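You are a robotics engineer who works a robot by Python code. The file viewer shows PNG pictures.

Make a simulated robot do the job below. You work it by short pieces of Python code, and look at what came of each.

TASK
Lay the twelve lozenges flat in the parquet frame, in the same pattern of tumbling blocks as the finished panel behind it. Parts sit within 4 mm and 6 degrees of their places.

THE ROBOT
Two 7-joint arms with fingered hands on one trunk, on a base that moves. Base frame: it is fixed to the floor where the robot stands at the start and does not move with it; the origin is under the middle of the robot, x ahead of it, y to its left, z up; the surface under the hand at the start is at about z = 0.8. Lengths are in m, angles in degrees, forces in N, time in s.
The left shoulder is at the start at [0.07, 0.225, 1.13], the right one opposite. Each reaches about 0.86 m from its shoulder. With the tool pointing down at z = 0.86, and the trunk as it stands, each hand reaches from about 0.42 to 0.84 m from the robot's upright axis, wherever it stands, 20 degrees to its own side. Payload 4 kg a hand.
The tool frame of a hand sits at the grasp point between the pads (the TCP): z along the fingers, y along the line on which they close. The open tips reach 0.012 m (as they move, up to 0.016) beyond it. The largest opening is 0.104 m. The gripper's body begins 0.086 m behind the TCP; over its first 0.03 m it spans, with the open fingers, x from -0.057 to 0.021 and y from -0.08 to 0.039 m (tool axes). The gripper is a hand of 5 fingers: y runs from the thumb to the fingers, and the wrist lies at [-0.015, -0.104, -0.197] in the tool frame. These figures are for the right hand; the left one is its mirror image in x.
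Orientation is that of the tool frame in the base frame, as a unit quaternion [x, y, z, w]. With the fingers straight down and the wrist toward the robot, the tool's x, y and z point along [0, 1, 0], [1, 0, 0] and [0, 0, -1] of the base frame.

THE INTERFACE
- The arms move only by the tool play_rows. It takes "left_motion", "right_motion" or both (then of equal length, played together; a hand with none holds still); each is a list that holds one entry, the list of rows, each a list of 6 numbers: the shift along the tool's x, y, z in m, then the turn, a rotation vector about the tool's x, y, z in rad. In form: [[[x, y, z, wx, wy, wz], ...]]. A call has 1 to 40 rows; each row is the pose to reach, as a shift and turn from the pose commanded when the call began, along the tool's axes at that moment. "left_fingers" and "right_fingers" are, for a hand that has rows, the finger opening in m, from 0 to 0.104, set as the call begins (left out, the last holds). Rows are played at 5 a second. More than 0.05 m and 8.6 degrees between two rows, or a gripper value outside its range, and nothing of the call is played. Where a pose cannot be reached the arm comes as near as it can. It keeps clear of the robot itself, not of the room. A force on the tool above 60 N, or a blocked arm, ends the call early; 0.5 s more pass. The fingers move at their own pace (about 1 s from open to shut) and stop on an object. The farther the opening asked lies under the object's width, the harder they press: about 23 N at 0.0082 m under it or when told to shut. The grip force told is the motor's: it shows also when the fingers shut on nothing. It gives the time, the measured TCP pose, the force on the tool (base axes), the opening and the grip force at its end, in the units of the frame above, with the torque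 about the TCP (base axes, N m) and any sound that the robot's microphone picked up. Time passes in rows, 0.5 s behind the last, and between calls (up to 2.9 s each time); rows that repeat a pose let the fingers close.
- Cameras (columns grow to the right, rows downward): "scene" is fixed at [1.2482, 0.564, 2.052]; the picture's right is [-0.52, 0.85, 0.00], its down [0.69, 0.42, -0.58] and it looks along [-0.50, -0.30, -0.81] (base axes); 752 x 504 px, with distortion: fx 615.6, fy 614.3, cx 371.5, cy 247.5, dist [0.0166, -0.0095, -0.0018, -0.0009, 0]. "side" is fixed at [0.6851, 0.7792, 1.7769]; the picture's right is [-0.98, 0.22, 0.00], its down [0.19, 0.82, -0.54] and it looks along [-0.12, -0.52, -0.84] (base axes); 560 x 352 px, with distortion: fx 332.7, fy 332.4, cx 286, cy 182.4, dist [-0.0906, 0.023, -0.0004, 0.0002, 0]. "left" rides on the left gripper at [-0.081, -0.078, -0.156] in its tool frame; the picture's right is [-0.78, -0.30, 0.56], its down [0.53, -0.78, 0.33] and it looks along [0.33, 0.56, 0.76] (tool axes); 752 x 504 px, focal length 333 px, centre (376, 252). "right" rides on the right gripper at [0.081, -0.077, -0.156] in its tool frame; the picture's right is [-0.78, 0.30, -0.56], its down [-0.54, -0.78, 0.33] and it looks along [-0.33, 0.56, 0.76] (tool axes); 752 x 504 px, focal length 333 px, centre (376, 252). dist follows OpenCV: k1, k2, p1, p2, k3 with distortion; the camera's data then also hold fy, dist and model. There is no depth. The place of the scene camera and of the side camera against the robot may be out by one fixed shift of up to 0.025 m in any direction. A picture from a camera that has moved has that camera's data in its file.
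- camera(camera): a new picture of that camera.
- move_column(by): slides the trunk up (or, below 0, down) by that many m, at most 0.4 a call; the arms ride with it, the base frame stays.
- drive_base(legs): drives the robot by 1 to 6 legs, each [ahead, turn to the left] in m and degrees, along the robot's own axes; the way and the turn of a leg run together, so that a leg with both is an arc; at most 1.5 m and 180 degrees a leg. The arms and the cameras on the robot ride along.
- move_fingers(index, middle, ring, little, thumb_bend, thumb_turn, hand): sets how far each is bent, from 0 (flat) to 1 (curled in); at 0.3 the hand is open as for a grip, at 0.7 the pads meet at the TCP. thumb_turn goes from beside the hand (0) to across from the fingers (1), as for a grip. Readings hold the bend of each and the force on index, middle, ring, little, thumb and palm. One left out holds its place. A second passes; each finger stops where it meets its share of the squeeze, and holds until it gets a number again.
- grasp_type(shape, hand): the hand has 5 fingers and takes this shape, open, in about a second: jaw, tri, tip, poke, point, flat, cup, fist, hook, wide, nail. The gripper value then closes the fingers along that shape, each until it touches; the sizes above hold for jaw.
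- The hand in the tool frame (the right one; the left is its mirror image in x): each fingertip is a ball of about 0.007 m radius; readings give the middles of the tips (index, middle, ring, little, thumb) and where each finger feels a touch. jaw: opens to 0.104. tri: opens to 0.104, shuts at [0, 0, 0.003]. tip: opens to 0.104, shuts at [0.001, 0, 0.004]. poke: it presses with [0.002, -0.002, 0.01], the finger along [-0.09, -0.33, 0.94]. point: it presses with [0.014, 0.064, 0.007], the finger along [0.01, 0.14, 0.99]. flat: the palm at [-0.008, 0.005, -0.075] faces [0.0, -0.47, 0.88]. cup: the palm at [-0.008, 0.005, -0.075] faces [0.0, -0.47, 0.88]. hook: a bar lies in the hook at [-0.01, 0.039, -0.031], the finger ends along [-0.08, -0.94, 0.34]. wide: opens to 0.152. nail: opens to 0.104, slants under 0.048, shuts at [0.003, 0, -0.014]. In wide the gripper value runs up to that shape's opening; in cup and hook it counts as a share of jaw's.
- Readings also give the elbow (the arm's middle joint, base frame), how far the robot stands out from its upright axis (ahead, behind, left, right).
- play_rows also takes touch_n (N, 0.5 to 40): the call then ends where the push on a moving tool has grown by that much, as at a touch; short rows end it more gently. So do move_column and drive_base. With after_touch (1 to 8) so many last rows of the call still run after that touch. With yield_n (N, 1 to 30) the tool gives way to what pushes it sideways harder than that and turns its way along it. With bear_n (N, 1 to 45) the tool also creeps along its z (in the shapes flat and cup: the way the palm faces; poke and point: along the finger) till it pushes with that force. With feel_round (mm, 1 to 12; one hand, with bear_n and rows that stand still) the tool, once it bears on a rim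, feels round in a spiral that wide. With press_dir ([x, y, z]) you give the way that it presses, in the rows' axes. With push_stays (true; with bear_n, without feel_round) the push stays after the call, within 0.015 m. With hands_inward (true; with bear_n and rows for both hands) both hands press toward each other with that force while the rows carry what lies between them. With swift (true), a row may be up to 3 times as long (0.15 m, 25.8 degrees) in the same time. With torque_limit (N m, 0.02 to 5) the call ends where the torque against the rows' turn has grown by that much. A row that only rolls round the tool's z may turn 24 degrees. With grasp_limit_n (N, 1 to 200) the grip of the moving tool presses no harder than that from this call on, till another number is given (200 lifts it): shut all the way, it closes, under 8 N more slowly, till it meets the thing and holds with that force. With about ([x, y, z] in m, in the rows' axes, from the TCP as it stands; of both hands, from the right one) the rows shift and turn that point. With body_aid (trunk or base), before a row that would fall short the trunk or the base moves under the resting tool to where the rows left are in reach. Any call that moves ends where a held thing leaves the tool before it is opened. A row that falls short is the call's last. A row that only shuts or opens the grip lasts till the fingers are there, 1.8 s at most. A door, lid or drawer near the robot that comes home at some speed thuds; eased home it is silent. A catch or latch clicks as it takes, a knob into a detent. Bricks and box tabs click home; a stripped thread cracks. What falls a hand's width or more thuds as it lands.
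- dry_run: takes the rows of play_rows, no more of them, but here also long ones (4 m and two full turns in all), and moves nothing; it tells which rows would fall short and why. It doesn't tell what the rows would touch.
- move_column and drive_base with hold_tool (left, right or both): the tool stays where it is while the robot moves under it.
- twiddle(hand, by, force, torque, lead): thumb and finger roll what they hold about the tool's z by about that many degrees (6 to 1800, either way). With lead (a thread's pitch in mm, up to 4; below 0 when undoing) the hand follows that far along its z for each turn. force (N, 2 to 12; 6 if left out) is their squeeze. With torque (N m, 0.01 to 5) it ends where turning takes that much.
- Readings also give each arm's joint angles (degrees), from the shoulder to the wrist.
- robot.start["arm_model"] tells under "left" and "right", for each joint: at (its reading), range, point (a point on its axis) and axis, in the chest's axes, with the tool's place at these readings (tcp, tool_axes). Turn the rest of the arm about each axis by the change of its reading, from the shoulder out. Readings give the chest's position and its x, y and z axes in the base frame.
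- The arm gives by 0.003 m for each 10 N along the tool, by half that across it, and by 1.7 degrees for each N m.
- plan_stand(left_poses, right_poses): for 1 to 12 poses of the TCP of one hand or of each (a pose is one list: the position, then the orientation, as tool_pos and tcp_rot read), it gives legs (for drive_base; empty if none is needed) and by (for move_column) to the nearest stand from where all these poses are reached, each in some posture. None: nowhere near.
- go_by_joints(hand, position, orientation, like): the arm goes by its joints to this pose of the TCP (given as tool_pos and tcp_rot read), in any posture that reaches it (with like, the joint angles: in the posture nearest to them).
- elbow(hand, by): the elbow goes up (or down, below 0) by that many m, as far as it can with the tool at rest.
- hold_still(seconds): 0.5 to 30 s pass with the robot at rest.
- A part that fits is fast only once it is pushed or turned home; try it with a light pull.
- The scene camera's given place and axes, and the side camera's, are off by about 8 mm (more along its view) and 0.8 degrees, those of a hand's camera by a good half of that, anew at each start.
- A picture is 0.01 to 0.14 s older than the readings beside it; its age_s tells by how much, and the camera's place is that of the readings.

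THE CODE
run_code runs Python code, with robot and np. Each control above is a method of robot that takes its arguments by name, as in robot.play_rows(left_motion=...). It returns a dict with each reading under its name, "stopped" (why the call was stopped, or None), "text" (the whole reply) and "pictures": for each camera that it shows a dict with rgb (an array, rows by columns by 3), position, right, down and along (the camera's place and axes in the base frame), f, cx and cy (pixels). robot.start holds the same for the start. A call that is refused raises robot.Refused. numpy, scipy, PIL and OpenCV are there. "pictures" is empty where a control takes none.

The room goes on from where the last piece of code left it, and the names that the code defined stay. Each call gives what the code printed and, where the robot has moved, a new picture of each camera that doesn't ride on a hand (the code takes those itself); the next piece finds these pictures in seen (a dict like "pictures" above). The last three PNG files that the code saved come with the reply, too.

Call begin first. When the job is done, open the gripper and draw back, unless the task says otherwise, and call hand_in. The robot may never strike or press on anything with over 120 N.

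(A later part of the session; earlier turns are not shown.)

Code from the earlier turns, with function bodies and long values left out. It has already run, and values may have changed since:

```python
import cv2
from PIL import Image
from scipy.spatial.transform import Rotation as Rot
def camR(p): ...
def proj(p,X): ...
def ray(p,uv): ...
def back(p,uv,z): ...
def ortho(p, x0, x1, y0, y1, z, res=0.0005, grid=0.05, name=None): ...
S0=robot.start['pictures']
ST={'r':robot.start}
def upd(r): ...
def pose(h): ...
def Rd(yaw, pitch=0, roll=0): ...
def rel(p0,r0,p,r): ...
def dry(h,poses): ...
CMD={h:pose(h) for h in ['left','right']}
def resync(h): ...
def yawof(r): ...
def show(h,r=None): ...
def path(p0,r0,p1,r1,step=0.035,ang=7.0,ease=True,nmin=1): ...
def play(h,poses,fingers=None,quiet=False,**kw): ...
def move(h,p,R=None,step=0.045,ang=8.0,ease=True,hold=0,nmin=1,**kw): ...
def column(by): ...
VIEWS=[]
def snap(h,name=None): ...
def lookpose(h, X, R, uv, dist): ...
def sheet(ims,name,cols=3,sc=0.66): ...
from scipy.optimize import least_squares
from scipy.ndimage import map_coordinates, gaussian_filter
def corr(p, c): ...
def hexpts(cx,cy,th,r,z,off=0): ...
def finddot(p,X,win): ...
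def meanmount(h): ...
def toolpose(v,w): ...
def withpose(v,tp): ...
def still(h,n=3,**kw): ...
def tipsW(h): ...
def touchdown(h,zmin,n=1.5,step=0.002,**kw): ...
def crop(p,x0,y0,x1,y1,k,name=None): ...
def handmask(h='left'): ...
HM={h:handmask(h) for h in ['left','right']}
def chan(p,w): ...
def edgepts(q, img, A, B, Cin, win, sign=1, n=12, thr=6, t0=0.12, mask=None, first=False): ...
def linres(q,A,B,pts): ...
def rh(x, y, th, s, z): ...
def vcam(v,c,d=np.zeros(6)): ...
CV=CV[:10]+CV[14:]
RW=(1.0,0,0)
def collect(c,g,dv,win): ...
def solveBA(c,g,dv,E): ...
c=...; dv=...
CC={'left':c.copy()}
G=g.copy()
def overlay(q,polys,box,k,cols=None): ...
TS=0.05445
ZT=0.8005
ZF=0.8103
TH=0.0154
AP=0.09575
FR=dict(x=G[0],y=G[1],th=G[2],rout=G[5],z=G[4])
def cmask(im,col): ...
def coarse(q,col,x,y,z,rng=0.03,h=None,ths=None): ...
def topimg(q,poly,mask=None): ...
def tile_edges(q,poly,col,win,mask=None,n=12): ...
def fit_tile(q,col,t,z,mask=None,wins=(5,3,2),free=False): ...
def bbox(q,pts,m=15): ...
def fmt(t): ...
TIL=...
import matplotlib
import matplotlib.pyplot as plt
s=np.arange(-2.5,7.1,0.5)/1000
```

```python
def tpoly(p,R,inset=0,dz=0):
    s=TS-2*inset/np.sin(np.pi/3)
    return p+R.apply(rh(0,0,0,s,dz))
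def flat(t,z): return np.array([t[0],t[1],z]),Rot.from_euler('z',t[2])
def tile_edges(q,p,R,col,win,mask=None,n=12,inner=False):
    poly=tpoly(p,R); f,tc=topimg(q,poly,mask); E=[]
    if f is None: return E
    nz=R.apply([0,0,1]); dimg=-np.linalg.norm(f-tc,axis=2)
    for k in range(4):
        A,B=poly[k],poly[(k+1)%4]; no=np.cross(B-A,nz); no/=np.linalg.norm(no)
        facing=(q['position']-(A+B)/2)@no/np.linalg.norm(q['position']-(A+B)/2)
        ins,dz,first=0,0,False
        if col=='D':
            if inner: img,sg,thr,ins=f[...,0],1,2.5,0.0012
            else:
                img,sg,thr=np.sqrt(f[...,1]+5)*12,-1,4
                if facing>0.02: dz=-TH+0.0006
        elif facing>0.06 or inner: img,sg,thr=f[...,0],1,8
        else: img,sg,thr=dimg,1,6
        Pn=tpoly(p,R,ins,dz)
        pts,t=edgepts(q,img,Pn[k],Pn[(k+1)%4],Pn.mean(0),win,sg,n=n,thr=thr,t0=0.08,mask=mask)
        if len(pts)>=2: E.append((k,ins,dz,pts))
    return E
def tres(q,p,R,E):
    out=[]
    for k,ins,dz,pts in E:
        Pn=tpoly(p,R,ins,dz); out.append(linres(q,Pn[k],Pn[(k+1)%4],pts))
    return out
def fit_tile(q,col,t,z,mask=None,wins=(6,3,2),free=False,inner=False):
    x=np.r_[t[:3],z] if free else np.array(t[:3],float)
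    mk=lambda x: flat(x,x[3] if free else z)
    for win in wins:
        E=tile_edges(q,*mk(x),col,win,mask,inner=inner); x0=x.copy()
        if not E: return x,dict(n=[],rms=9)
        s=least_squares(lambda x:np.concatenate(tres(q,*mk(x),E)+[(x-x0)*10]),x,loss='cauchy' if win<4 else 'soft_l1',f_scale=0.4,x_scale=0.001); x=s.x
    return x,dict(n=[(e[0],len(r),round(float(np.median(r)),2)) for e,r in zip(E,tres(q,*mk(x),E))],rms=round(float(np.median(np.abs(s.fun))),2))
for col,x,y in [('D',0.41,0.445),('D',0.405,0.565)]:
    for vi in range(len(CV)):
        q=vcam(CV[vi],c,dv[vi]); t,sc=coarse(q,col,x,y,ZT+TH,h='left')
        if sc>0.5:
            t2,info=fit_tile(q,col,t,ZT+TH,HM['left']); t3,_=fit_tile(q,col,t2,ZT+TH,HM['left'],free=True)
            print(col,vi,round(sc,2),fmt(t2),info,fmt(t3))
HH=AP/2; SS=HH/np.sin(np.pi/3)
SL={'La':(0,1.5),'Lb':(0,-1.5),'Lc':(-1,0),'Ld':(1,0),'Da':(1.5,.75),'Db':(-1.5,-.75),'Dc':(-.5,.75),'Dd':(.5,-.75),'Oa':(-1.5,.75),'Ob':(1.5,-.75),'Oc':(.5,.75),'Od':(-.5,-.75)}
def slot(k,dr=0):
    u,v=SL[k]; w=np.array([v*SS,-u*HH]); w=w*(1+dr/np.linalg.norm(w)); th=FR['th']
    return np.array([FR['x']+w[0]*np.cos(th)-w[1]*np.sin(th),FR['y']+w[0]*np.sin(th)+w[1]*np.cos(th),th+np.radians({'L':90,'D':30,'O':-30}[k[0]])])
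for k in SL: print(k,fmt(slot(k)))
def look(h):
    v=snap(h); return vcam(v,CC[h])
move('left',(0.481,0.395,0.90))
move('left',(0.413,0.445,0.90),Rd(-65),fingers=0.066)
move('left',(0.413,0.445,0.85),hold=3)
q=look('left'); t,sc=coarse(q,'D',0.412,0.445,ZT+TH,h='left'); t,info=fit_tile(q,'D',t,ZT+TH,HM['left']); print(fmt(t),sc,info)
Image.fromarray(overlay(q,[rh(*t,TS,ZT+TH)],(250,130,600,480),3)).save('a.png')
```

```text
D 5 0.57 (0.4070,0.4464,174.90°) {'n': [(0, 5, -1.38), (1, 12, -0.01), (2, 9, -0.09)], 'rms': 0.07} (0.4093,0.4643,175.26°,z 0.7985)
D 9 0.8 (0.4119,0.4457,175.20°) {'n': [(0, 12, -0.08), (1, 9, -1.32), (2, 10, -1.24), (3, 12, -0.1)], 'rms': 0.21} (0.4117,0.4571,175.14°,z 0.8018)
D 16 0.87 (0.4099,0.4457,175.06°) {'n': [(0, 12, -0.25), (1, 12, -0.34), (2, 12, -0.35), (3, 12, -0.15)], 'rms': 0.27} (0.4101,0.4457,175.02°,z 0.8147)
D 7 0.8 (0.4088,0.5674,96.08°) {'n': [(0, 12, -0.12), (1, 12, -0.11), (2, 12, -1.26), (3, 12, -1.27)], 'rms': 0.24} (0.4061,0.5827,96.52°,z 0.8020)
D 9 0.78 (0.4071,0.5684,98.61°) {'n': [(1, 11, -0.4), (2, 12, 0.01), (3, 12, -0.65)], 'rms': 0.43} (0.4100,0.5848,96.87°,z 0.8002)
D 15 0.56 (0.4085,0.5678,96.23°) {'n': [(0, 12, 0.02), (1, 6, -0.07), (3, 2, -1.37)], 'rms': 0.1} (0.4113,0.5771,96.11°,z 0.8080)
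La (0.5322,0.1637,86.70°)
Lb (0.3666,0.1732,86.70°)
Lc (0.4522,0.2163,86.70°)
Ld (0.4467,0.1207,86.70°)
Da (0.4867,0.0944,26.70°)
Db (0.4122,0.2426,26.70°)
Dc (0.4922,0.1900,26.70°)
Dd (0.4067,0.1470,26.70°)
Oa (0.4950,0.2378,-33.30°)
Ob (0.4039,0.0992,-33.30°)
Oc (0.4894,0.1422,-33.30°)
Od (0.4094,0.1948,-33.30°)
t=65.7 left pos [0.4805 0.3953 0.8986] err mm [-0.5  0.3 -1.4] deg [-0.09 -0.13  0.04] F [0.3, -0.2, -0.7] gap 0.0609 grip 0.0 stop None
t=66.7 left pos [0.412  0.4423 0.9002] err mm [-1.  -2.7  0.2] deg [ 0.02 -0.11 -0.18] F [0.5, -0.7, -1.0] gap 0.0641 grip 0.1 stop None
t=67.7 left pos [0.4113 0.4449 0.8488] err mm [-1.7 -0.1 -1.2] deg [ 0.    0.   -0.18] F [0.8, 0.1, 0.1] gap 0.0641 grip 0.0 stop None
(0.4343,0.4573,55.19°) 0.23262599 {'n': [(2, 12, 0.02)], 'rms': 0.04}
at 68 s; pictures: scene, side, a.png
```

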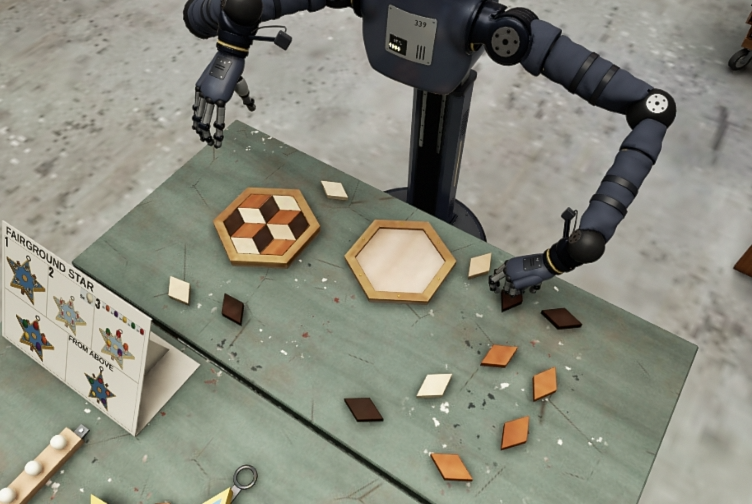

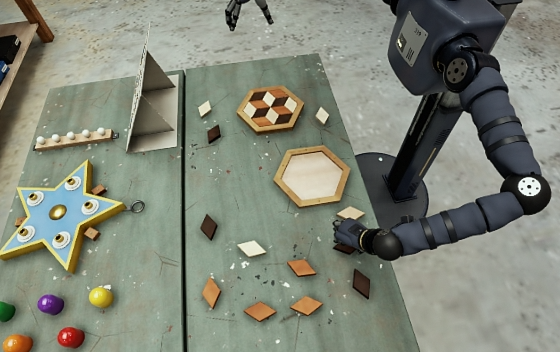

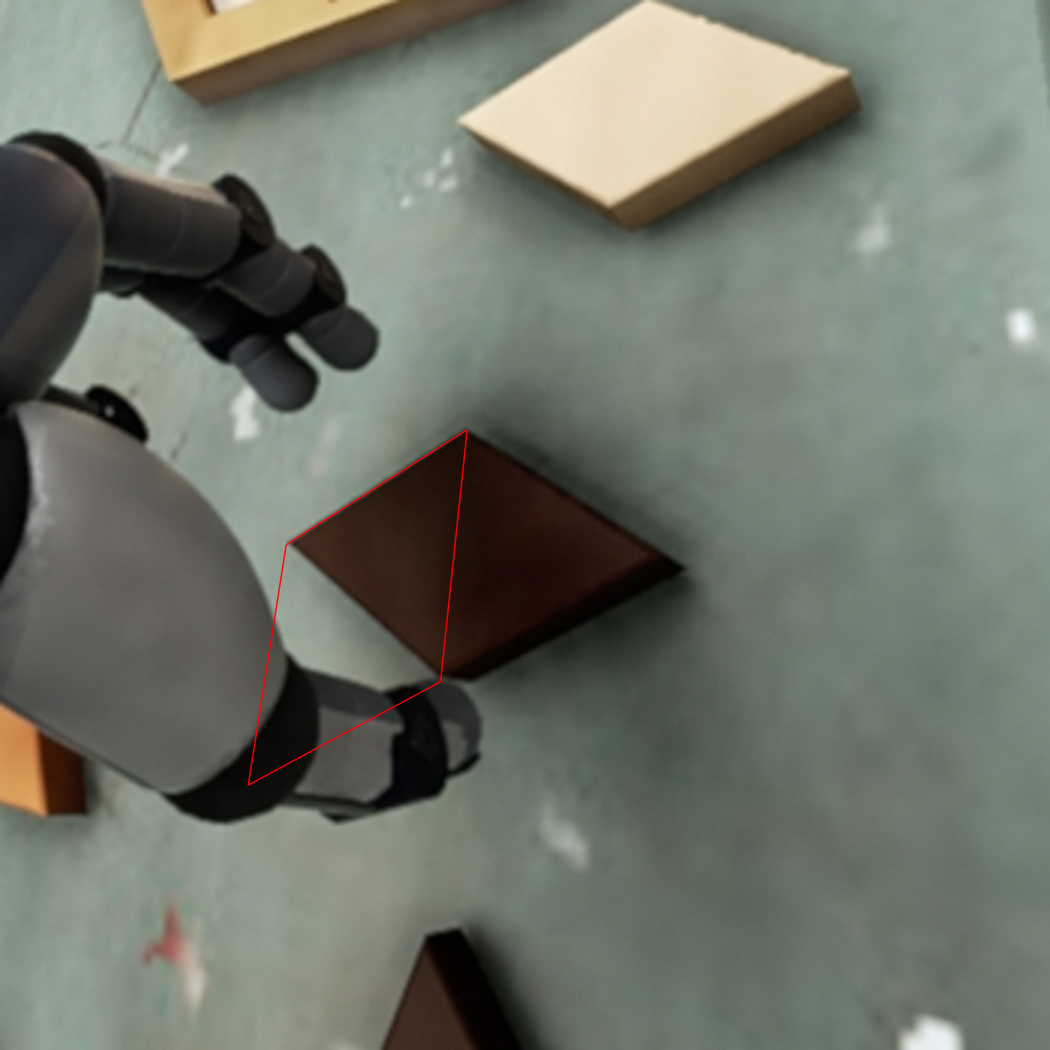

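```python
def cmask(im,col):
    im=im.astype(np.float32); R,Gc,B=im[...,0],im[...,1],im[...,2]
    if col=='L': return (R>125)&(R-Gc>-3)&(R-B>4)&(B>0.5*R)
    if col=='O': return (R-Gc>0.27*R)&(R>90)&(B<0.55*R)
    if col=='D': return (R>1.2*Gc+2)&(R<135)&(R>17)&((B>0.33*R)|(R<60))
DINS=0.0003
def tile_edges(q,p,R,col,win,mask=None,n=12,inner=False):
    poly=tpoly(p,R); f,tc=topimg(q,poly,mask); E=[]
    if f is None: return E
    nz=R.apply([0,0,1]); dimg=-np.linalg.norm(f-tc,axis=2)
    for k in range(4):
        A,B=poly[k],poly[(k+1)%4]; no=np.cross(B-A,nz); no/=np.linalg.norm(no)
        facing=(q['position']-(A+B)/2)@no/np.linalg.norm(q['position']-(A+B)/2)
        ins,dz=0,0
        if col=='D':
            if inner or facing>0.05: img,sg,thr,ins,dz=f[...,0]+f[...,1],1,3,0.0012,0.0004
            else: img,sg,thr=np.sqrt(f[...,1]+5)*12,-1,4
        elif facing>0.06 or inner: img,sg,thr=f[...,0],1,8
        else: img,sg,thr=dimg,1,6
        Pn=tpoly(p,R,ins,dz)
        pts,t=edgepts(q,img,Pn[k],Pn[(k+1)%4],Pn.mean(0),win,sg,n=n,thr=thr,t0=0.08,mask=mask)
        if len(pts)>=2: E.append((k,ins,dz,pts))
    return E
for col,x,y in [('D',0.41,0.445),('D',0.405,0.565)]:
    for q in [vcam(CV[vi],c,dv[vi]) for vi in [7,9,14,15,16]]+[vcam(VIEWS[-1],c)]:
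        t,sc=coarse(q,col,x,y,ZT+TH,h='left')
        if sc>0.5:
            t2,info=fit_tile(q,col,t,ZT+TH,HM['left']); t3,i3=fit_tile(q,col,t2,ZT+TH,HM['left'],inner=True)
            print(col,round(sc,2),fmt(t2),info,'\n       ',fmt(t3),i3)
t,sc=coarse(q,'D',0.412,0.445,ZT+TH,h='left'); t,info=fit_tile(q,'D',t,ZT+TH,HM['left'])
Image.fromarray(overlay(q,[rh(*t,TS,ZT+TH)],(320,250,500,380),7)).save('a.png')
```

```text
D 0.85 (0.4099,0.4444,174.97°) {'n': [(0, 12, 0.05), (1, 10, 0.09), (2, 10, 0.03), (3, 12, 0.1)], 'rms': 0.08} 
        (0.4102,0.4443,175.27°) {'n': [(0, 12, 0.0), (1, 10, -0.02)], 'rms': 0.06}
D 0.53 (0.4102,0.4454,174.85°) {'n': [(0, 12, 0.01), (1, 4, -0.66), (3, 12, -0.04)], 'rms': 0.12} 
        (0.4103,0.4452,174.71°) {'n': [(0, 12, -0.01), (1, 4, -0.9), (3, 12, -0.06)], 'rms': 0.09}
D 0.9 (0.4099,0.4457,175.06°) {'n': [(0, 12, -0.25), (1, 12, -0.35), (2, 12, -0.35), (3, 12, -0.15)], 'rms': 0.27} 
        (0.4102,0.4457,175.36°) {'n': [(0, 12, -0.17), (1, 12, -0.38), (2, 12, -0.94), (3, 12, -0.22)], 'rms': 0.35}
D 0.83 (0.4091,0.4455,174.76°) {'n': [(0, 12, -0.22), (1, 12, -0.05), (2, 10, -0.21), (3, 11, -0.03)], 'rms': 0.17} 
        (0.4092,0.4452,173.66°) {'n': [(0, 12, -0.54), (2, 10, -0.28), (3, 11, -0.08)], 'rms': 0.42}
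D 0.9 (0.4081,0.5649,96.78°) {'n': [(0, 12, 0.06), (1, 12, -0.09), (2, 12, 0.01), (3, 12, -0.04)], 'rms': 0.08} 
        (0.4082,0.5650,96.48°) {'n': [(0, 4, -1.58), (1, 12, -0.05), (2, 12, -0.03)], 'rms': 0.13}
D 0.85 (0.4081,0.5644,96.68°) {'n': [(0, 2, 0.0), (1, 10, -0.01), (2, 12, 0.0), (3, 12, -0.02)], 'rms': 0.05} 
        (0.4086,0.5644,95.56°) {'n': [(0, 2, -0.63), (1, 10, -0.03), (2, 12, -0.06)], 'rms': 0.09}
D 0.58 (0.4073,0.5652,96.02°) {'n': [(0, 12, -0.0), (1, 7, 0.12), (3, 5, 0.07)], 'rms': 0.07} 
        (0.4077,0.5646,95.47°) {'n': [(0, 12, 0.02), (1, 7, 0.05)], 'rms': 0.09}
at 68 s; pictures: a.png
```

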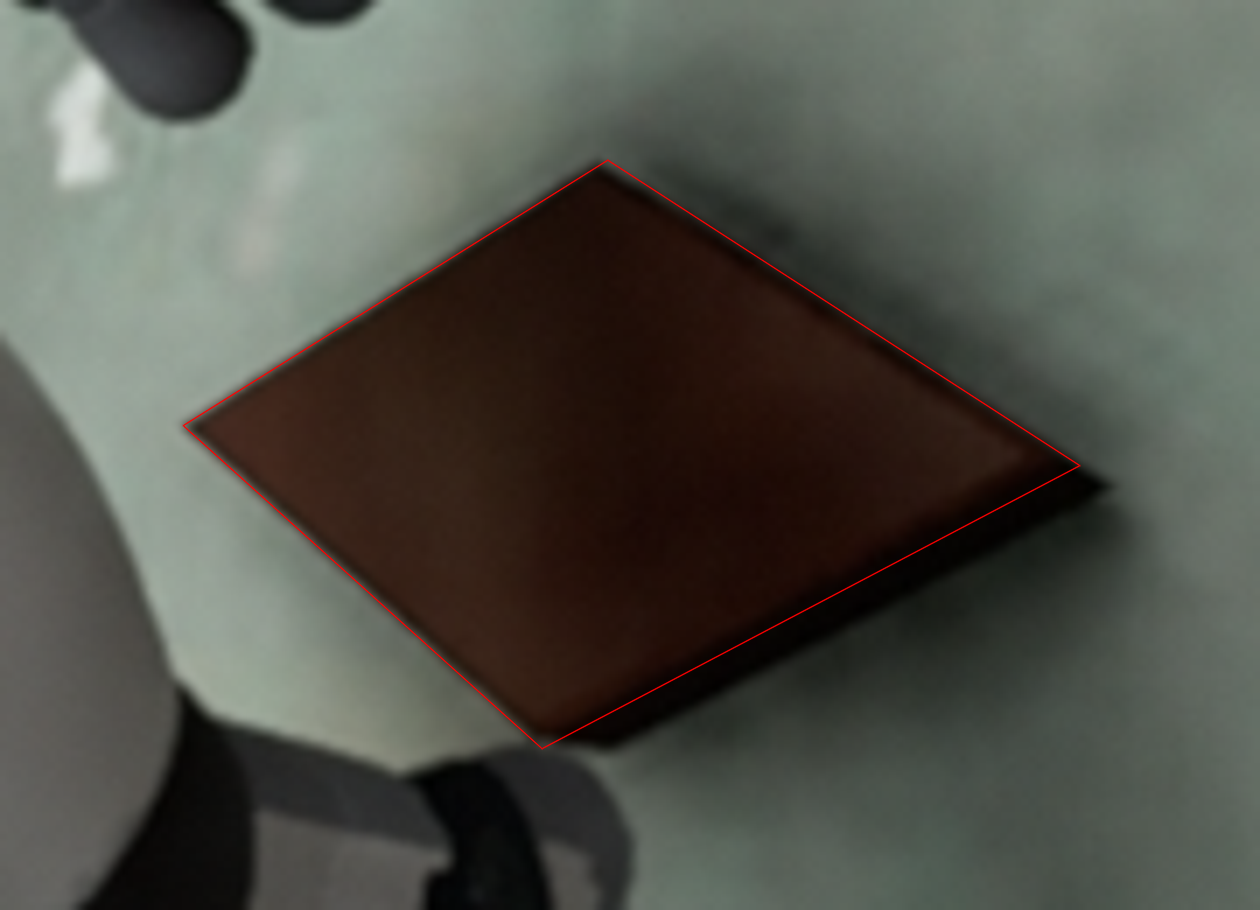

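```python
def settle(h,p,R,tol=0.0009,tola=0.3,n=3,**kw):
    p=np.asarray(p,float)
    for i in range(n):
        pm,Rm=pose(h); e=p-pm; er=R*Rm.inv()
        if np.linalg.norm(e)<tol and np.degrees(er.magnitude())<tola: break
        assert np.linalg.norm(e)<0.008
        r=play(h,[(CMD[h][0]+e*0.85,Rot.from_rotvec(er.as_rotvec()*0.85)*CMD[h][1])]*2,quiet=True,**kw)
    pm,Rm=pose(h); print(' settle',i,np.round((pm-p)*1000,1),np.round((Rm*R.inv()).as_rotvec(degrees=True),2))
ZG=0.8172
h='left'
tp=np.array([0.4095,0.4452]); Rg=Rd(-65.1)
move(h,np.r_[tp,0.835],Rg,hold=1)
settle(h,np.r_[tp,0.835],Rg)
r=touchdown(h,CMD[h][0][2]-(0.835-ZG),3.0,step=0.004)
settle(h,np.r_[tp,ZG],Rg)
qa=look(h)
r=still(h,8,fingers=0.0,grasp_limit_n=8)
print(r['left_finger forces'],(np.array(r['left_fingertips'])*1000).round(1)[[0,1,4]].tolist(),r['left_mean force'])
print([l for l in r['text'].split('\n') if 'touch' in l])
qb=look(h)
sheet([crop(qa,270,200,500,420,4),crop(qb,270,200,500,420,4)],'a.png',2,1.0)
```

```text
t=68.4 left pos [0.4082 0.4451 0.8344] err mm [-1.3 -0.1 -0.6] deg [ 0.    0.   -0.08] F [-0.5, -1.5, -0.4] gap 0.0641 grip 0.1 stop None
 settle 2 [-1.7  1.   1.8] [0.   0.   0.51]
t=71.5 left pos [0.4078 0.4437 0.8176] err mm [-1.8 -1.2 -0.4] deg [0.   0.   0.31] F [0.3, -0.1, -0.2] gap 0.0641 grip 0.0 stop None
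 settle 2 [ 0.2  0.2 -0.7] [-0.11 -0.02 -0.08]
t=75.9 left pos [0.4098 0.4457 0.8162] err mm [ 0.5  0.7 -1.5] deg [-0.3  -0.07  0.02] F [1.0, -0.4, 0.8] gap 0.0413 grip 8.0 stop None
[4.0, 3.7, 0.0, 0.1, 7.9, 0.0] [[-9.2, 26.6, 3.9], [9.0, 27.9, 3.6], [0.1, -30.0, 3.0]] [-0.15, -0.12, -0.05]
['left_touch: [[-0.0095, 0.0218, 0.004], [0.009, 0.0224, 0.0042], -, -, [0.0002, -0.0252, 0.0035]]']
at 76 s; pictures: scene, side, a.png
```

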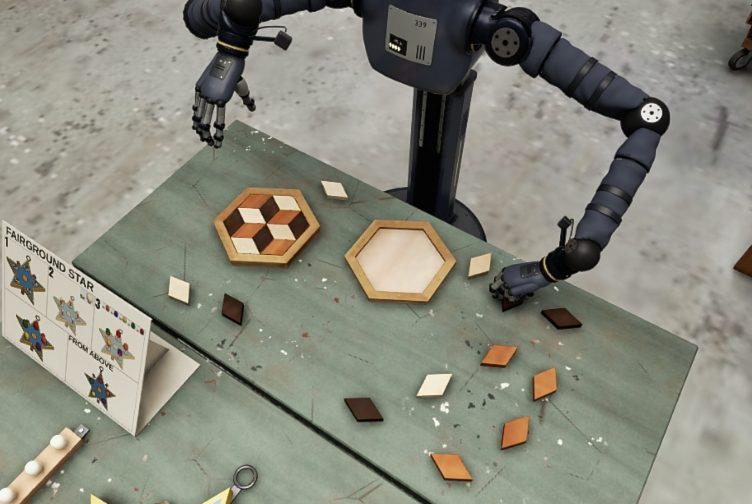

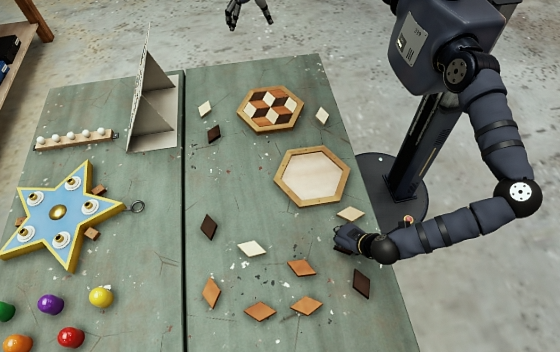

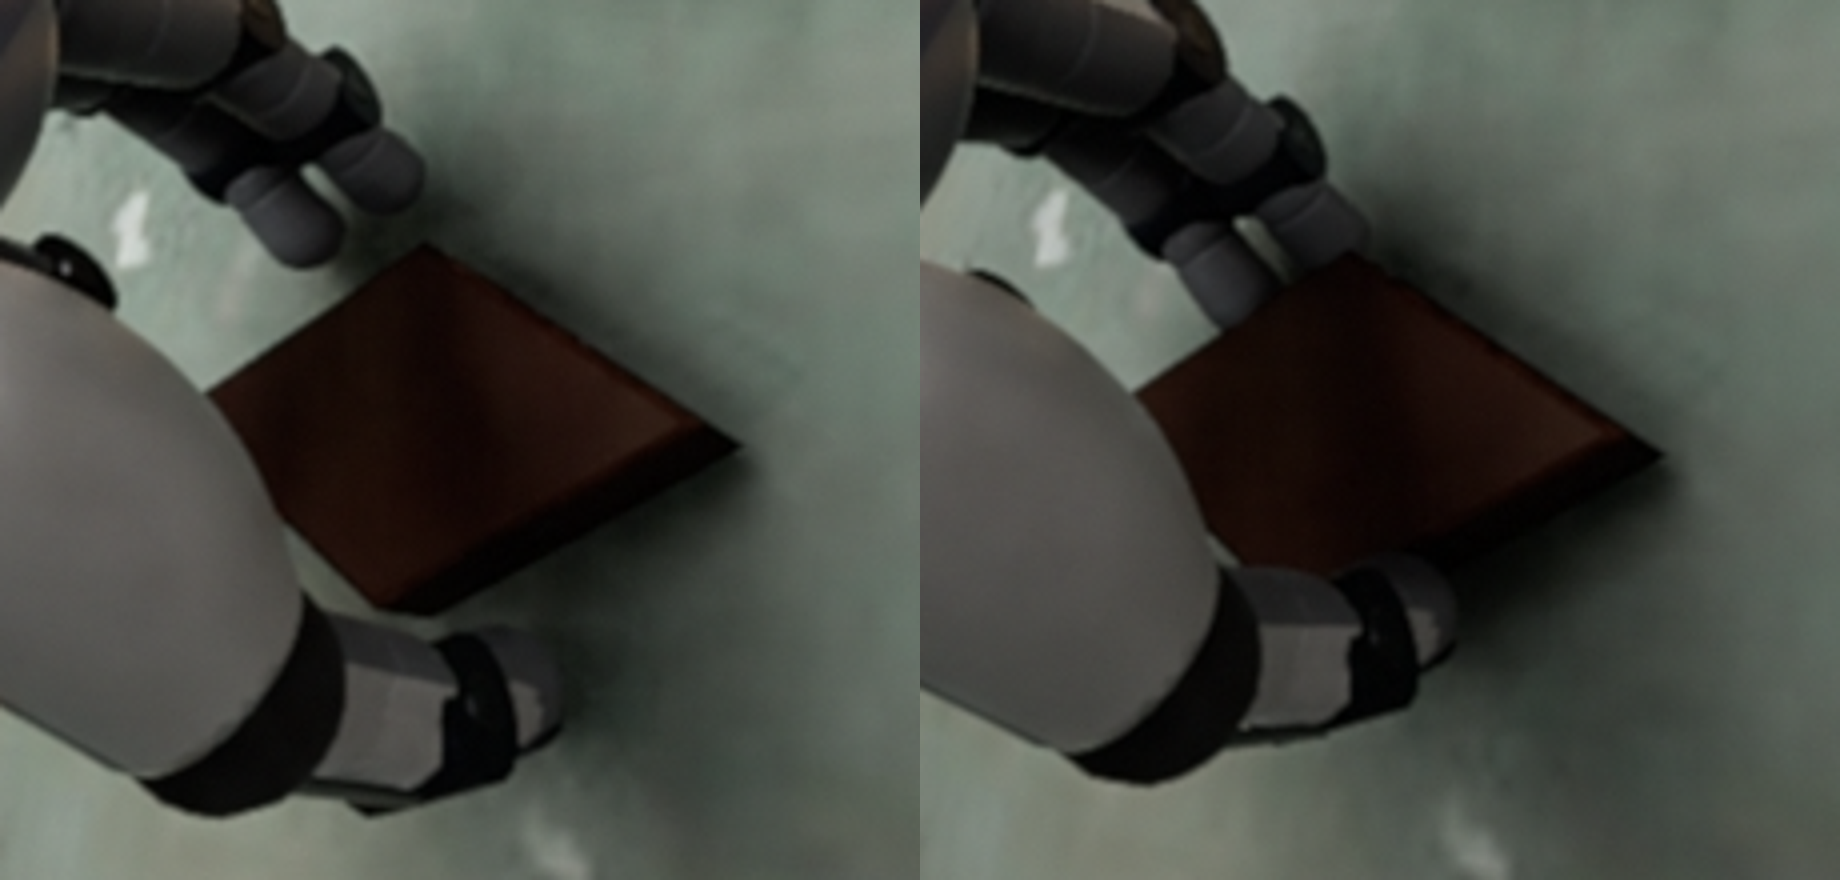

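```python
def heldmask(h):
    m=np.zeros((504,752),np.uint8)
    poly=np.array([[0,285],[40,295],[200,180],[270,165],[335,182],[372,215],[386,250],[380,262],[366,258],[340,275],[318,262],[310,272],[328,295],[340,322],[348,337],[385,335],[403,339],[409,358],[402,378],[350,402],[310,410],[240,365],[200,425],[155,475],[150,504],[0,504]])
    cv2.fillPoly(m,[poly],1)
    return m if h=='left' else m[:,::-1].copy()
HMH={h:heldmask(h) for h in ['left','right']}
def to_tool(q,p,R):
    tp,tR=q['tool']; return tR.inv().apply(p-tp), tR.inv()*R
def to_world(tool,p,R):
    return tool[0]+tool[1].apply(p), tool[1]*R
def fit_held(q,col,inh,h,sig=(0.002,0.002,0.0007,0.02,0.02,0.05),wins=(4,2.5,2)):
    p0,R0_=to_world(q['tool'],*inh); x=np.zeros(6)
    mk=lambda x:(p0+x[:3],Rot.from_rotvec(x[3:])*R0_)
    for win in wins:
        E=tile_edges(q,*mk(x),col,win,HMH[h],n=20)
        s=least_squares(lambda x:np.concatenate([np.concatenate(tres(q,*mk(x),E))/0.5,x/np.array(sig)]),x,loss='soft_l1',f_scale=1.0,x_scale=0.001); x=s.x
    print('  held d mm',(x[:3]*1000).round(2),'deg',np.degrees(x[3:]).round(2),[(e[0],len(r),round(float(np.median(r)),2)) for e,r in zip(E,tres(q,*mk(x),E))])
    return to_tool(q,*mk(x))
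def showin(inh):
    print('  in hand mm',(inh[0]*1000).round(2),'normal',inh[1].apply([0,0,1]).round(3),'long',inh[1].apply([1,0,0]).round(3))
ta,ia=fit_tile(qa,'D',t,ZT+TH,HMH[h]); print(fmt(ta),ia)
tb,ib=fit_tile(qb,'D',ta,ZT+TH,HMH[h]); print(fmt(tb),ib)
INH=to_tool(qb,*flat(tb,ZT+TH)); showin(INH)
i2=fit_held(qb,'D',INH,h); showin(i2)
p=CMD[h][0]
play(h,[(p+[0,0,dz],CMD[h][1]) for dz in [0.003,0.008,0.016,0.028,0.04,0.05,0.055,0.055,0.055]])
r=ST['r']; print(r['left_finger forces'],[l for l in r['text'].split('\n') if 'touch' in l])
qc=look(h); i3=fit_held(qc,'D',INH,h); showin(i3)
sheet([overlay(qq,[tpoly(*to_world(qq['tool'],*INH))],(290,230,490,390),5) for qq in (qb,qc)],'a.png',2,1.0)
```

```text
(0.4101,0.4469,176.32°) {'n': [(0, 11, 0.18), (1, 9, -0.21), (3, 8, -0.44)], 'rms': 0.32}
(0.4095,0.4482,175.93°) {'n': [(0, 12, 0.06), (1, 8, -0.25), (3, 8, -0.17)], 'rms': 0.27}
  in hand mm [ 1.   -2.45  0.58] normal [-0.     0.001 -1.   ] long [-0.876 -0.483 -0.   ]
  held d mm [-0.02 -0.29 -0.02] deg [-0.21  2.67 -1.61] [(0, 17, -0.19), (1, 15, -0.06), (3, 13, -0.03)]
  in hand mm [ 0.86 -2.2   0.6 ] normal [ 0.043  0.018 -0.999] long [-0.861 -0.507 -0.047]
t=77.8 left pos [0.4079 0.4449 0.8727] err mm [-1.4 -0.1 -0. ] deg [-0.3  -0.07  0.02] F [-0.6, -0.4, -1.3] gap 0.0413 grip 8.3 stop None
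[4.0, 3.6, 0.0, 0.0, 7.7, 0.0] ['left_touch: [[-0.0089, 0.0218, 0.0038], [0.0096, 0.0217, 0.0032], -, -, [0.0004, -0.0252, 0.0028]]']
  held d mm [ 0.37 -0.14 -0.24] deg [ 1.34  0.97 -0.5 ] [(0, 20, 0.03), (1, 14, -0.09), (3, 13, -0.09)]
  in hand mm [ 1.28 -2.16  0.82] normal [ 0.005  0.03  -1.   ] long [-0.871 -0.49  -0.019]
at 78 s; pictures: scene, side, a.png
```

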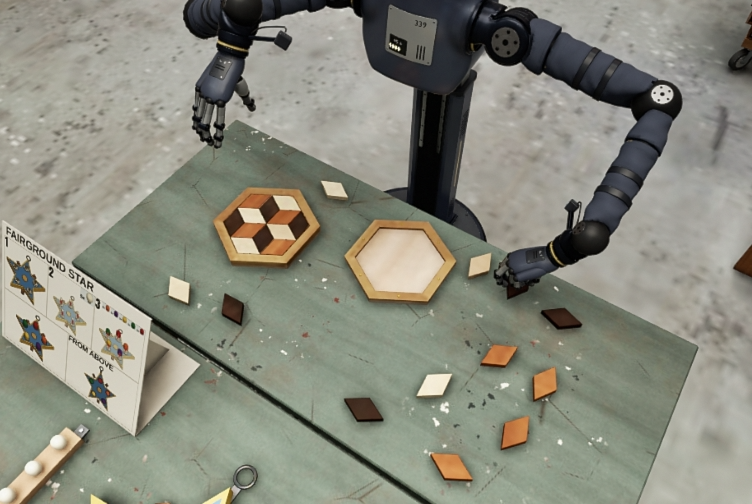

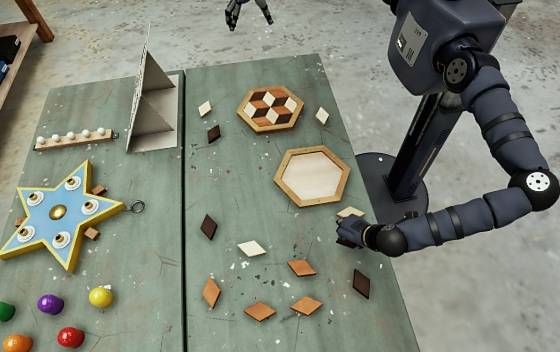

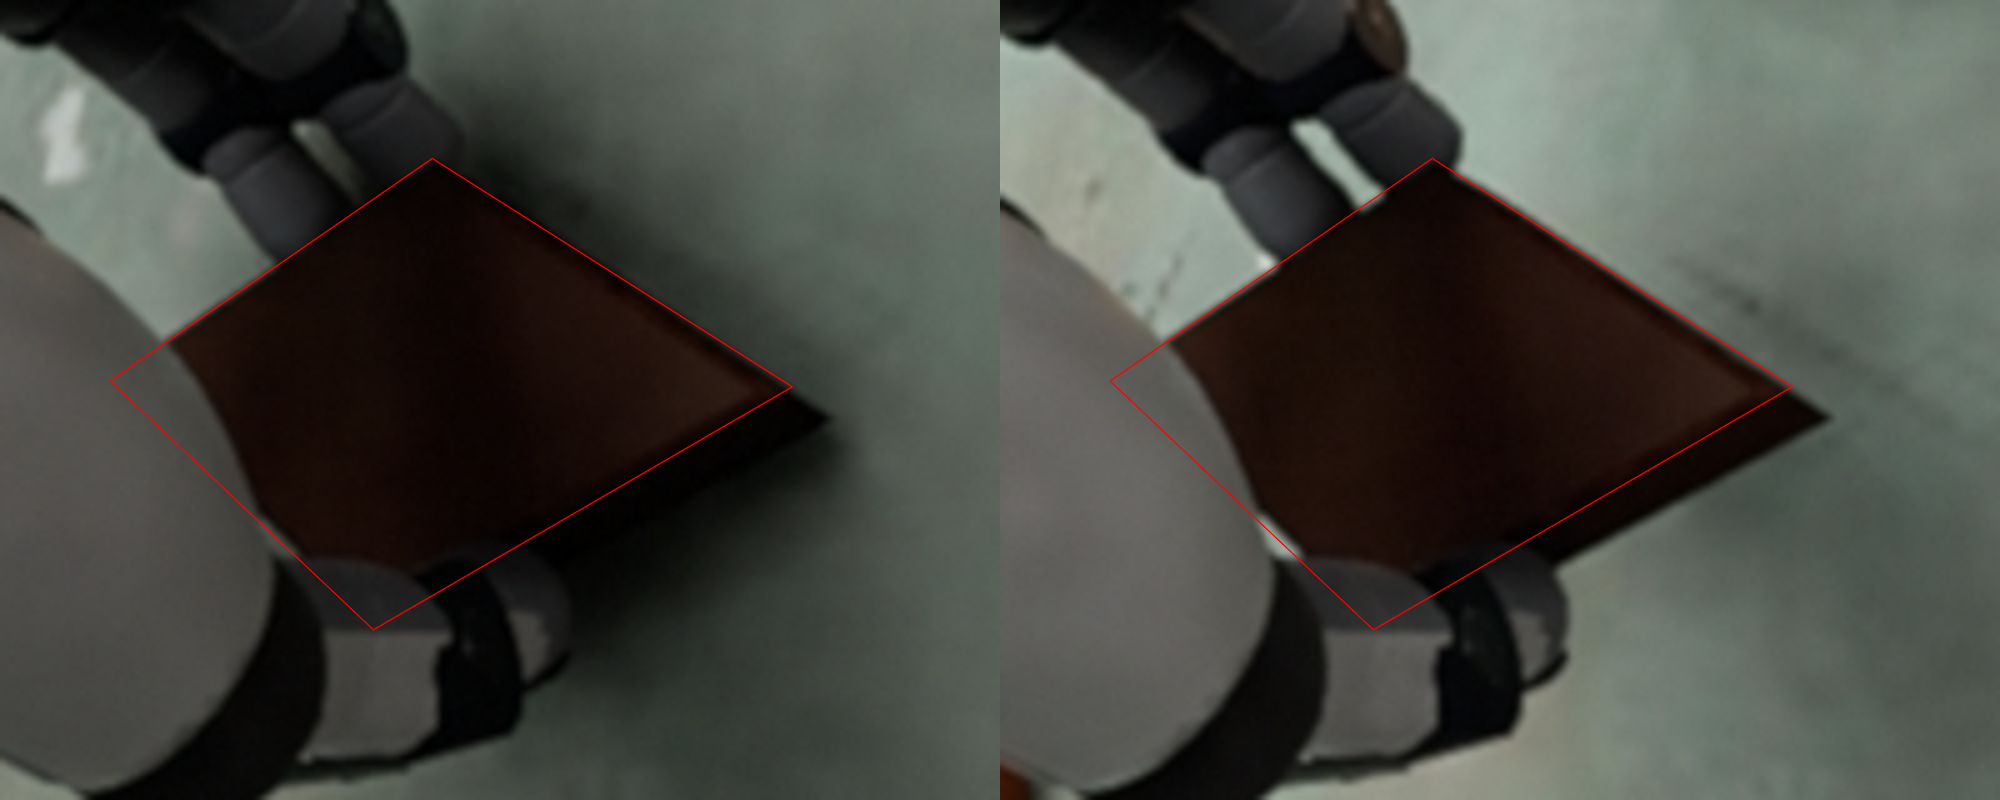

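```python
def hull_mask(q,p,R,grow=5):
    m=np.zeros((504,752),np.uint8)
    u=proj(q,np.vstack([tpoly(p,R),tpoly(p,R,0,-TH)]))
    cv2.fillConvexPoly(m,cv2.convexHull(np.round(u).astype(np.int32)),1)
    return cv2.dilate(m,np.ones((2*grow+1,2*grow+1),np.uint8))
def locate(v,inh=None,wins=(6,3,2),d0=None,verbose=False):
    h=v['hand']; c=CC[h]; d=np.zeros(6) if d0 is None else np.array(d0,float); dp=d.copy(); img=chan(v,RW)
    H=hexpts(FR['x'],FR['y'],FR['th'],FR['rout'],FR['z']); C=H.mean(0)
    mask=HM[h].copy()|HMH[h]
    if inh is not None:
        q=vcam(v,c); mask|=hull_mask(q,*to_world(q['tool'],*inh))
    sig=np.r_[0.0007,0.0007,0.0005,[0.0015]*3]
    for win in wins:
        q=vcam(v,c,d); E=[]
        for k in range(6):
            pts,_=edgepts(q,img,H[k],H[(k+1)%6],C,win,1,n=24,t0=0.04,mask=mask)
            if len(pts)>=3: E.append((k,pts))
        def f(d):
            q=vcam(v,c,d); return np.concatenate([linres(q,H[k],H[(k+1)%6],p)/0.4 for k,p in E]+[(d-dp)/sig])
        s=least_squares(f,d,loss='soft_l1',x_scale=0.001); d=s.x
    q=vcam(v,c,d); q['d']=d
    if verbose: print('  loc',(d[:3]*1000).round(2),np.degrees(d[3:]).round(2),[(k,len(p),round(float(np.median(linres(q,H[k],H[(k+1)%6],p))),2)) for k,p in E])
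    return q
def wrap(a,m=np.pi): return (a+m/2)%m-m/2
def tile_state(tool,inh):
    p,R=to_world(tool,*inh); l=R.apply([1,0,0]); return np.array([p[0],p[1],np.arctan2(l[1],l[0]),p[2]])
def tool_for(inh,t,ztop,yaw0):
    R=Rd(yaw0); s=tile_state((np.zeros(3),R),inh); R=Rd(yaw0+np.degrees(wrap(t[2]-s[2])))
    return np.array([t[0],t[1],ztop])-R.apply(inh[0]),R
tg=slot('Da',-0.002)
p,R=tool_for(INH,tg,0.875,-33); print(p,yawof(R))
move(h,np.r_[CMD[h][0][:2],0.885])
move(h,p+[0,0,0.01],R,step=0.035,ang=6)
p,R=tool_for(INH,tg,0.8180+TH+0.006,-33)
move(h,p,R,step=0.015,hold=3)
for dxy in [(0,0),(0,0),(1,0),(1,0),(0,1),(0,1),(-1,0),(-1,0),(0,-1),(0,-1)]:
    play(h,[(CMD[h][0]+np.r_[dxy,0]/1000,CMD[h][1])]*2,quiet=True)
    q=locate(snap(h),INH,verbose=(dxy==(0,0))); s=tile_state(q['tool'],INH)
    print(dxy,'cmd',((CMD[h][0]-p)*1000).round(1),'meas',((pose(h)[0]-p)*1000).round(1),'vis',((q['tool'][0]-p)*1000).round(2),np.degrees(wrap(s[2]-tg[2])).round(2),ST['r']['left_elbow'])
i3=fit_held(q,'D',INH,h); showin(i3)
Image.fromarray(overlay(q,[tpoly(*to_world(q['tool'],*INH)),hexpts(FR['x'],FR['y'],FR['th'],FR['rout'],FR['z'])],(200,100,752,504),3)).save('a.png')
```

```text
[0.48723925 0.09397048 0.87558112] -34.42211152961817
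t=78.4 left pos [0.4076 0.4442 0.8855] err mm [-1.7 -0.8  0.5] deg [0.23 0.17 0.02] F [-1.0, 0.2, 1.2] gap 0.0413 grip 8.1 stop None
t=81.9 left pos [0.4853 0.0951 0.884 ] err mm [-1.9  1.1 -1.6] deg [ 0.21 -0.15 -0.14] F [0.2, 0.1, -1.1] gap 0.0413 grip 7.9 stop None
t=83.6 left pos [0.4856 0.0949 0.8385] err mm [-1.6  0.9 -1.5] deg [ 0.21 -0.15 -0.14] F [-0.3, 0.6, 0.1] gap 0.0413 grip 7.8 stop None
  loc [-0.03 -0.11  0.16] [ 0.01 -0.01  0.02] [(0, 15, -0.03), (3, 9, 0.01), (4, 24, -0.0), (5, 3, 0.02)]
(0, 0) cmd [0. 0. 0.] meas [-1.6  0.9 -1.5] vis [-1.4   0.76 -1.01] -0.1 [0.2286, 0.419, 1.0133]
  loc [-0.   -0.12  0.08] [ 0.02 -0.01  0.02] [(0, 15, -0.01), (3, 9, -0.0), (4, 24, -0.01), (5, 4, 0.03)]
(0, 0) cmd [0. 0. 0.] meas [-1.6  0.9 -1.4] vis [-1.37  0.75 -1.  ] -0.1 [0.2286, 0.419, 1.0133]
(1, 0) cmd [1. 0. 0.] meas [ 0.1  0.9 -1.2] vis [-0.34  1.18 -0.3 ] -0.13 [0.2269, 0.419, 1.012]
(1, 0) cmd [2. 0. 0.] meas [ 1.  -0.3 -0.2] vis [ 0.3   0.55 -0.44] -0.11 [0.2301, 0.4151, 1.0108]
(0, 1) cmd [2. 1. 0.] meas [-0.1  1.7 -0.8] vis [ 0.99  1.78 -0.59] -0.12 [0.2294, 0.4168, 1.0127]
(0, 1) cmd [2. 2. 0.] meas [-0.2  1.8 -0.9] vis [ 0.87  1.86 -0.81] -0.12 [0.2294, 0.4168, 1.0127]
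(-1, 0) cmd [1. 2. 0.] meas [-0.3  3.2 -0.4] vis [-0.4   2.23 -0.06] -0.1 [0.2294, 0.4168, 1.0127]
(-1, 0) cmd [0. 2. 0.] meas [-1.4  1.9 -0.1] vis [-1.2   1.9  -0.44] -0.11 [0.2294, 0.4168, 1.0127]
(0, -1) cmd [0. 1. 0.] meas [-1.9  1.5 -0.4] vis [-1.66  1.5  -0.77] -0.09 [0.2278, 0.4175, 1.0144]
(0, -1) cmd [0. 0. 0.] meas [-1.2  0.1 -1.9] vis [-1.12  0.52 -1.23] -0.12 [0.2284, 0.4178, 1.0095]
  held d mm [-0.01 -0.38 -0.21] deg [ 0.08  1.84 -0.88] [(0, 20, 0.01), (1, 15, -0.16), (3, 13, -0.01)]
  in hand mm [ 0.69 -2.24  0.79] normal [ 0.017  0.029 -0.999] long [-0.868 -0.496 -0.029]
at 89 s; pictures: scene, side, a.png
```

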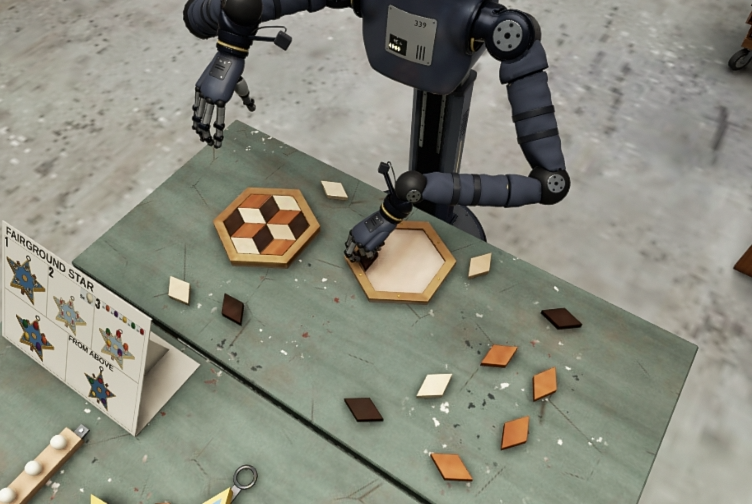

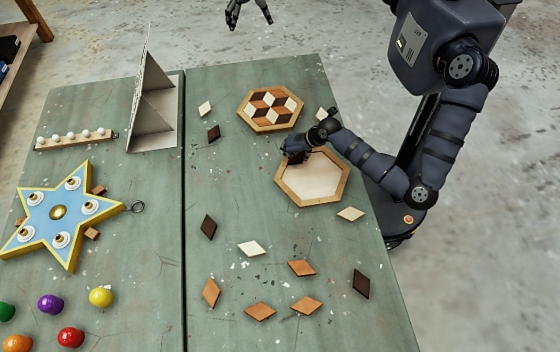

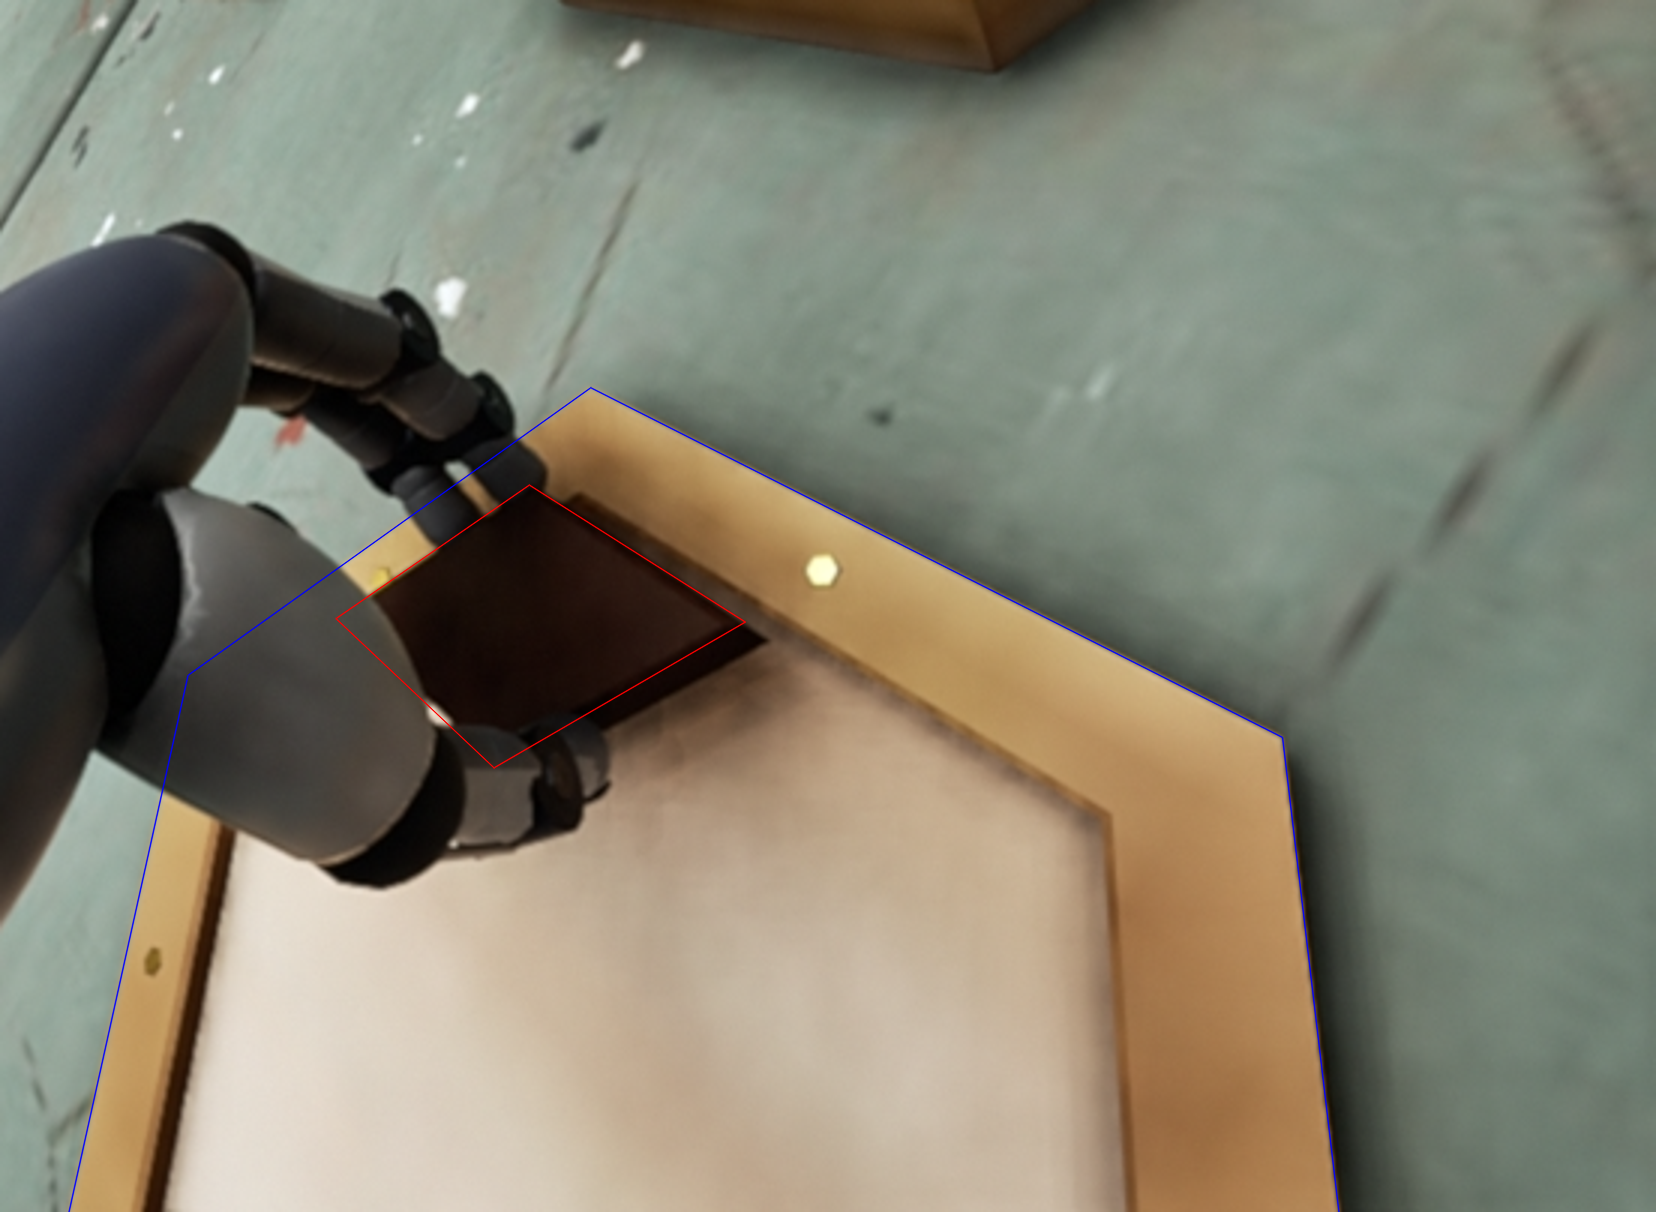

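```python
def state(h,inh,tg,verbose=True):
    v=snap(h); q=locate(v,inh); s=tile_state(q['tool'],inh); r=ST['r']
    e=np.r_[s[:2]-tg[:2],wrap(s[2]-tg[2])]
    if verbose: print(f"  tile err mm {(e[:2]*1000).round(2)} {np.degrees(e[2]):.2f}° bottom over floor {(s[3]-TH-ZF)*1000:.1f} F",r.get(h+'_mean force'),r[h+'_finger forces'])
    return q,s,e
def servo(h,inh,tg,zb=None,tol=0.0005,tola=0.35,n=5,**kw):
    for i in range(n):
        q,s,e=state(h,inh,tg)
        dz=0 if zb is None else (ZF+TH+zb-s[3])
        if (np.linalg.norm(e[:2])<tol and abs(np.degrees(e[2]))<tola and abs(dz)<0.001) or i==n-1: break
        assert np.linalg.norm(e[:2])<0.012 and abs(e[2])<0.12 and abs(dz)<0.01
        play(h,[(CMD[h][0]+np.r_[-e[:2],dz]*0.9,Rot.from_euler('z',-e[2]*0.9)*CMD[h][1])]*3,quiet=True,**kw)
    return q,s,e
def shift(h,d,step=0.002,hold=3,**kw):
    p0,r0=CMD[h]; ps=path(p0,r0,p0+d,r0,step=step,ease=False); ps+=[ps[-1]]*hold
    return play(h,ps,**kw)
q,s,e=servo(h,INH,tg)
r=shift(h,np.array([0,0,ZF+TH+0.0045-s[3]]),touch_n=2.5)
tg0=slot('Da',0.0004)
q,s,e=state(h,INH,tg0)
dirc=(tg0[:2]-[FR['x'],FR['y']]); dirc/=np.linalg.norm(dirc); print(dirc)
for i in range(7):
    r=shift(h,np.r_[dirc,0]*0.0008,hold=4,quiet=True)
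    q,s,e=state(h,INH,tg0)
    if np.linalg.norm(r['left_mean force'])>1.8: break
i3=fit_held(q,'D',INH,h)
Image.fromarray(overlay(q,[tpoly(*to_world(q['tool'],*INH))],(270,190,520,400),5)).save('a.png')
```

```text
tile err mm [-1.12  0.52] -0.12° bottom over floor 12.5 F None [3.9, 3.5, 0.0, 0.0, 7.5, 0.0]
  tile err mm [-0.36 -0.21] -0.10° bottom over floor 13.3 F [-0.02, 0.06, -0.21] [4.0, 3.6, 0.1, 0.1, 7.6, 0.0]
t=91.1 left pos [0.488  0.0942 0.8316] err mm [-0.2  0.7  0.4] deg [-0.11  0.2  -0.25] F [-0.5, 0.4, -0.7] gap 0.0413 grip 7.5 stop None
  tile err mm [-0.95  2.39] -0.10° bottom over floor 5.2 F [0.17, 0.07, 0.09] [4.0, 3.6, 0.1, 0.0, 7.5, 0.1]
[ 0.44933045 -0.89336563]
  tile err mm [-1.16  0.94] -0.09° bottom over floor 4.8 F [0.02, -0.03, -0.18] [3.6, 4.2, 0.1, 0.0, 7.8, 0.0]
  tile err mm [-0.62  0.29] -0.04° bottom over floor 5.1 F [-0.63, 0.2, -0.21] [3.6, 3.7, 0.0, 0.0, 7.9, 0.0]
  tile err mm [-0.54 -0.16] 0.01° bottom over floor 4.8 F [-1.07, 0.31, -0.14] [3.6, 3.0, 0.1, 0.0, 8.1, 0.1]
  tile err mm [-0.32 -0.49] 0.08° bottom over floor 4.7 F [-1.26, 0.87, -0.02] [3.5, 2.8, 0.0, 0.1, 8.2, 0.0]
  tile err mm [-0.21 -0.86] 0.07° bottom over floor 4.5 F [-1.7, 1.75, -0.08] [3.3, 2.7, 0.1, 0.1, 8.5, 0.0]
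  held d mm [-1.1  -0.74 -0.39] deg [ 0.96  1.34 -0.06] [(0, 20, -0.01), (1, 15, -0.08), (3, 13, -0.0)]
at 97 s; pictures: scene, side, a.png
```

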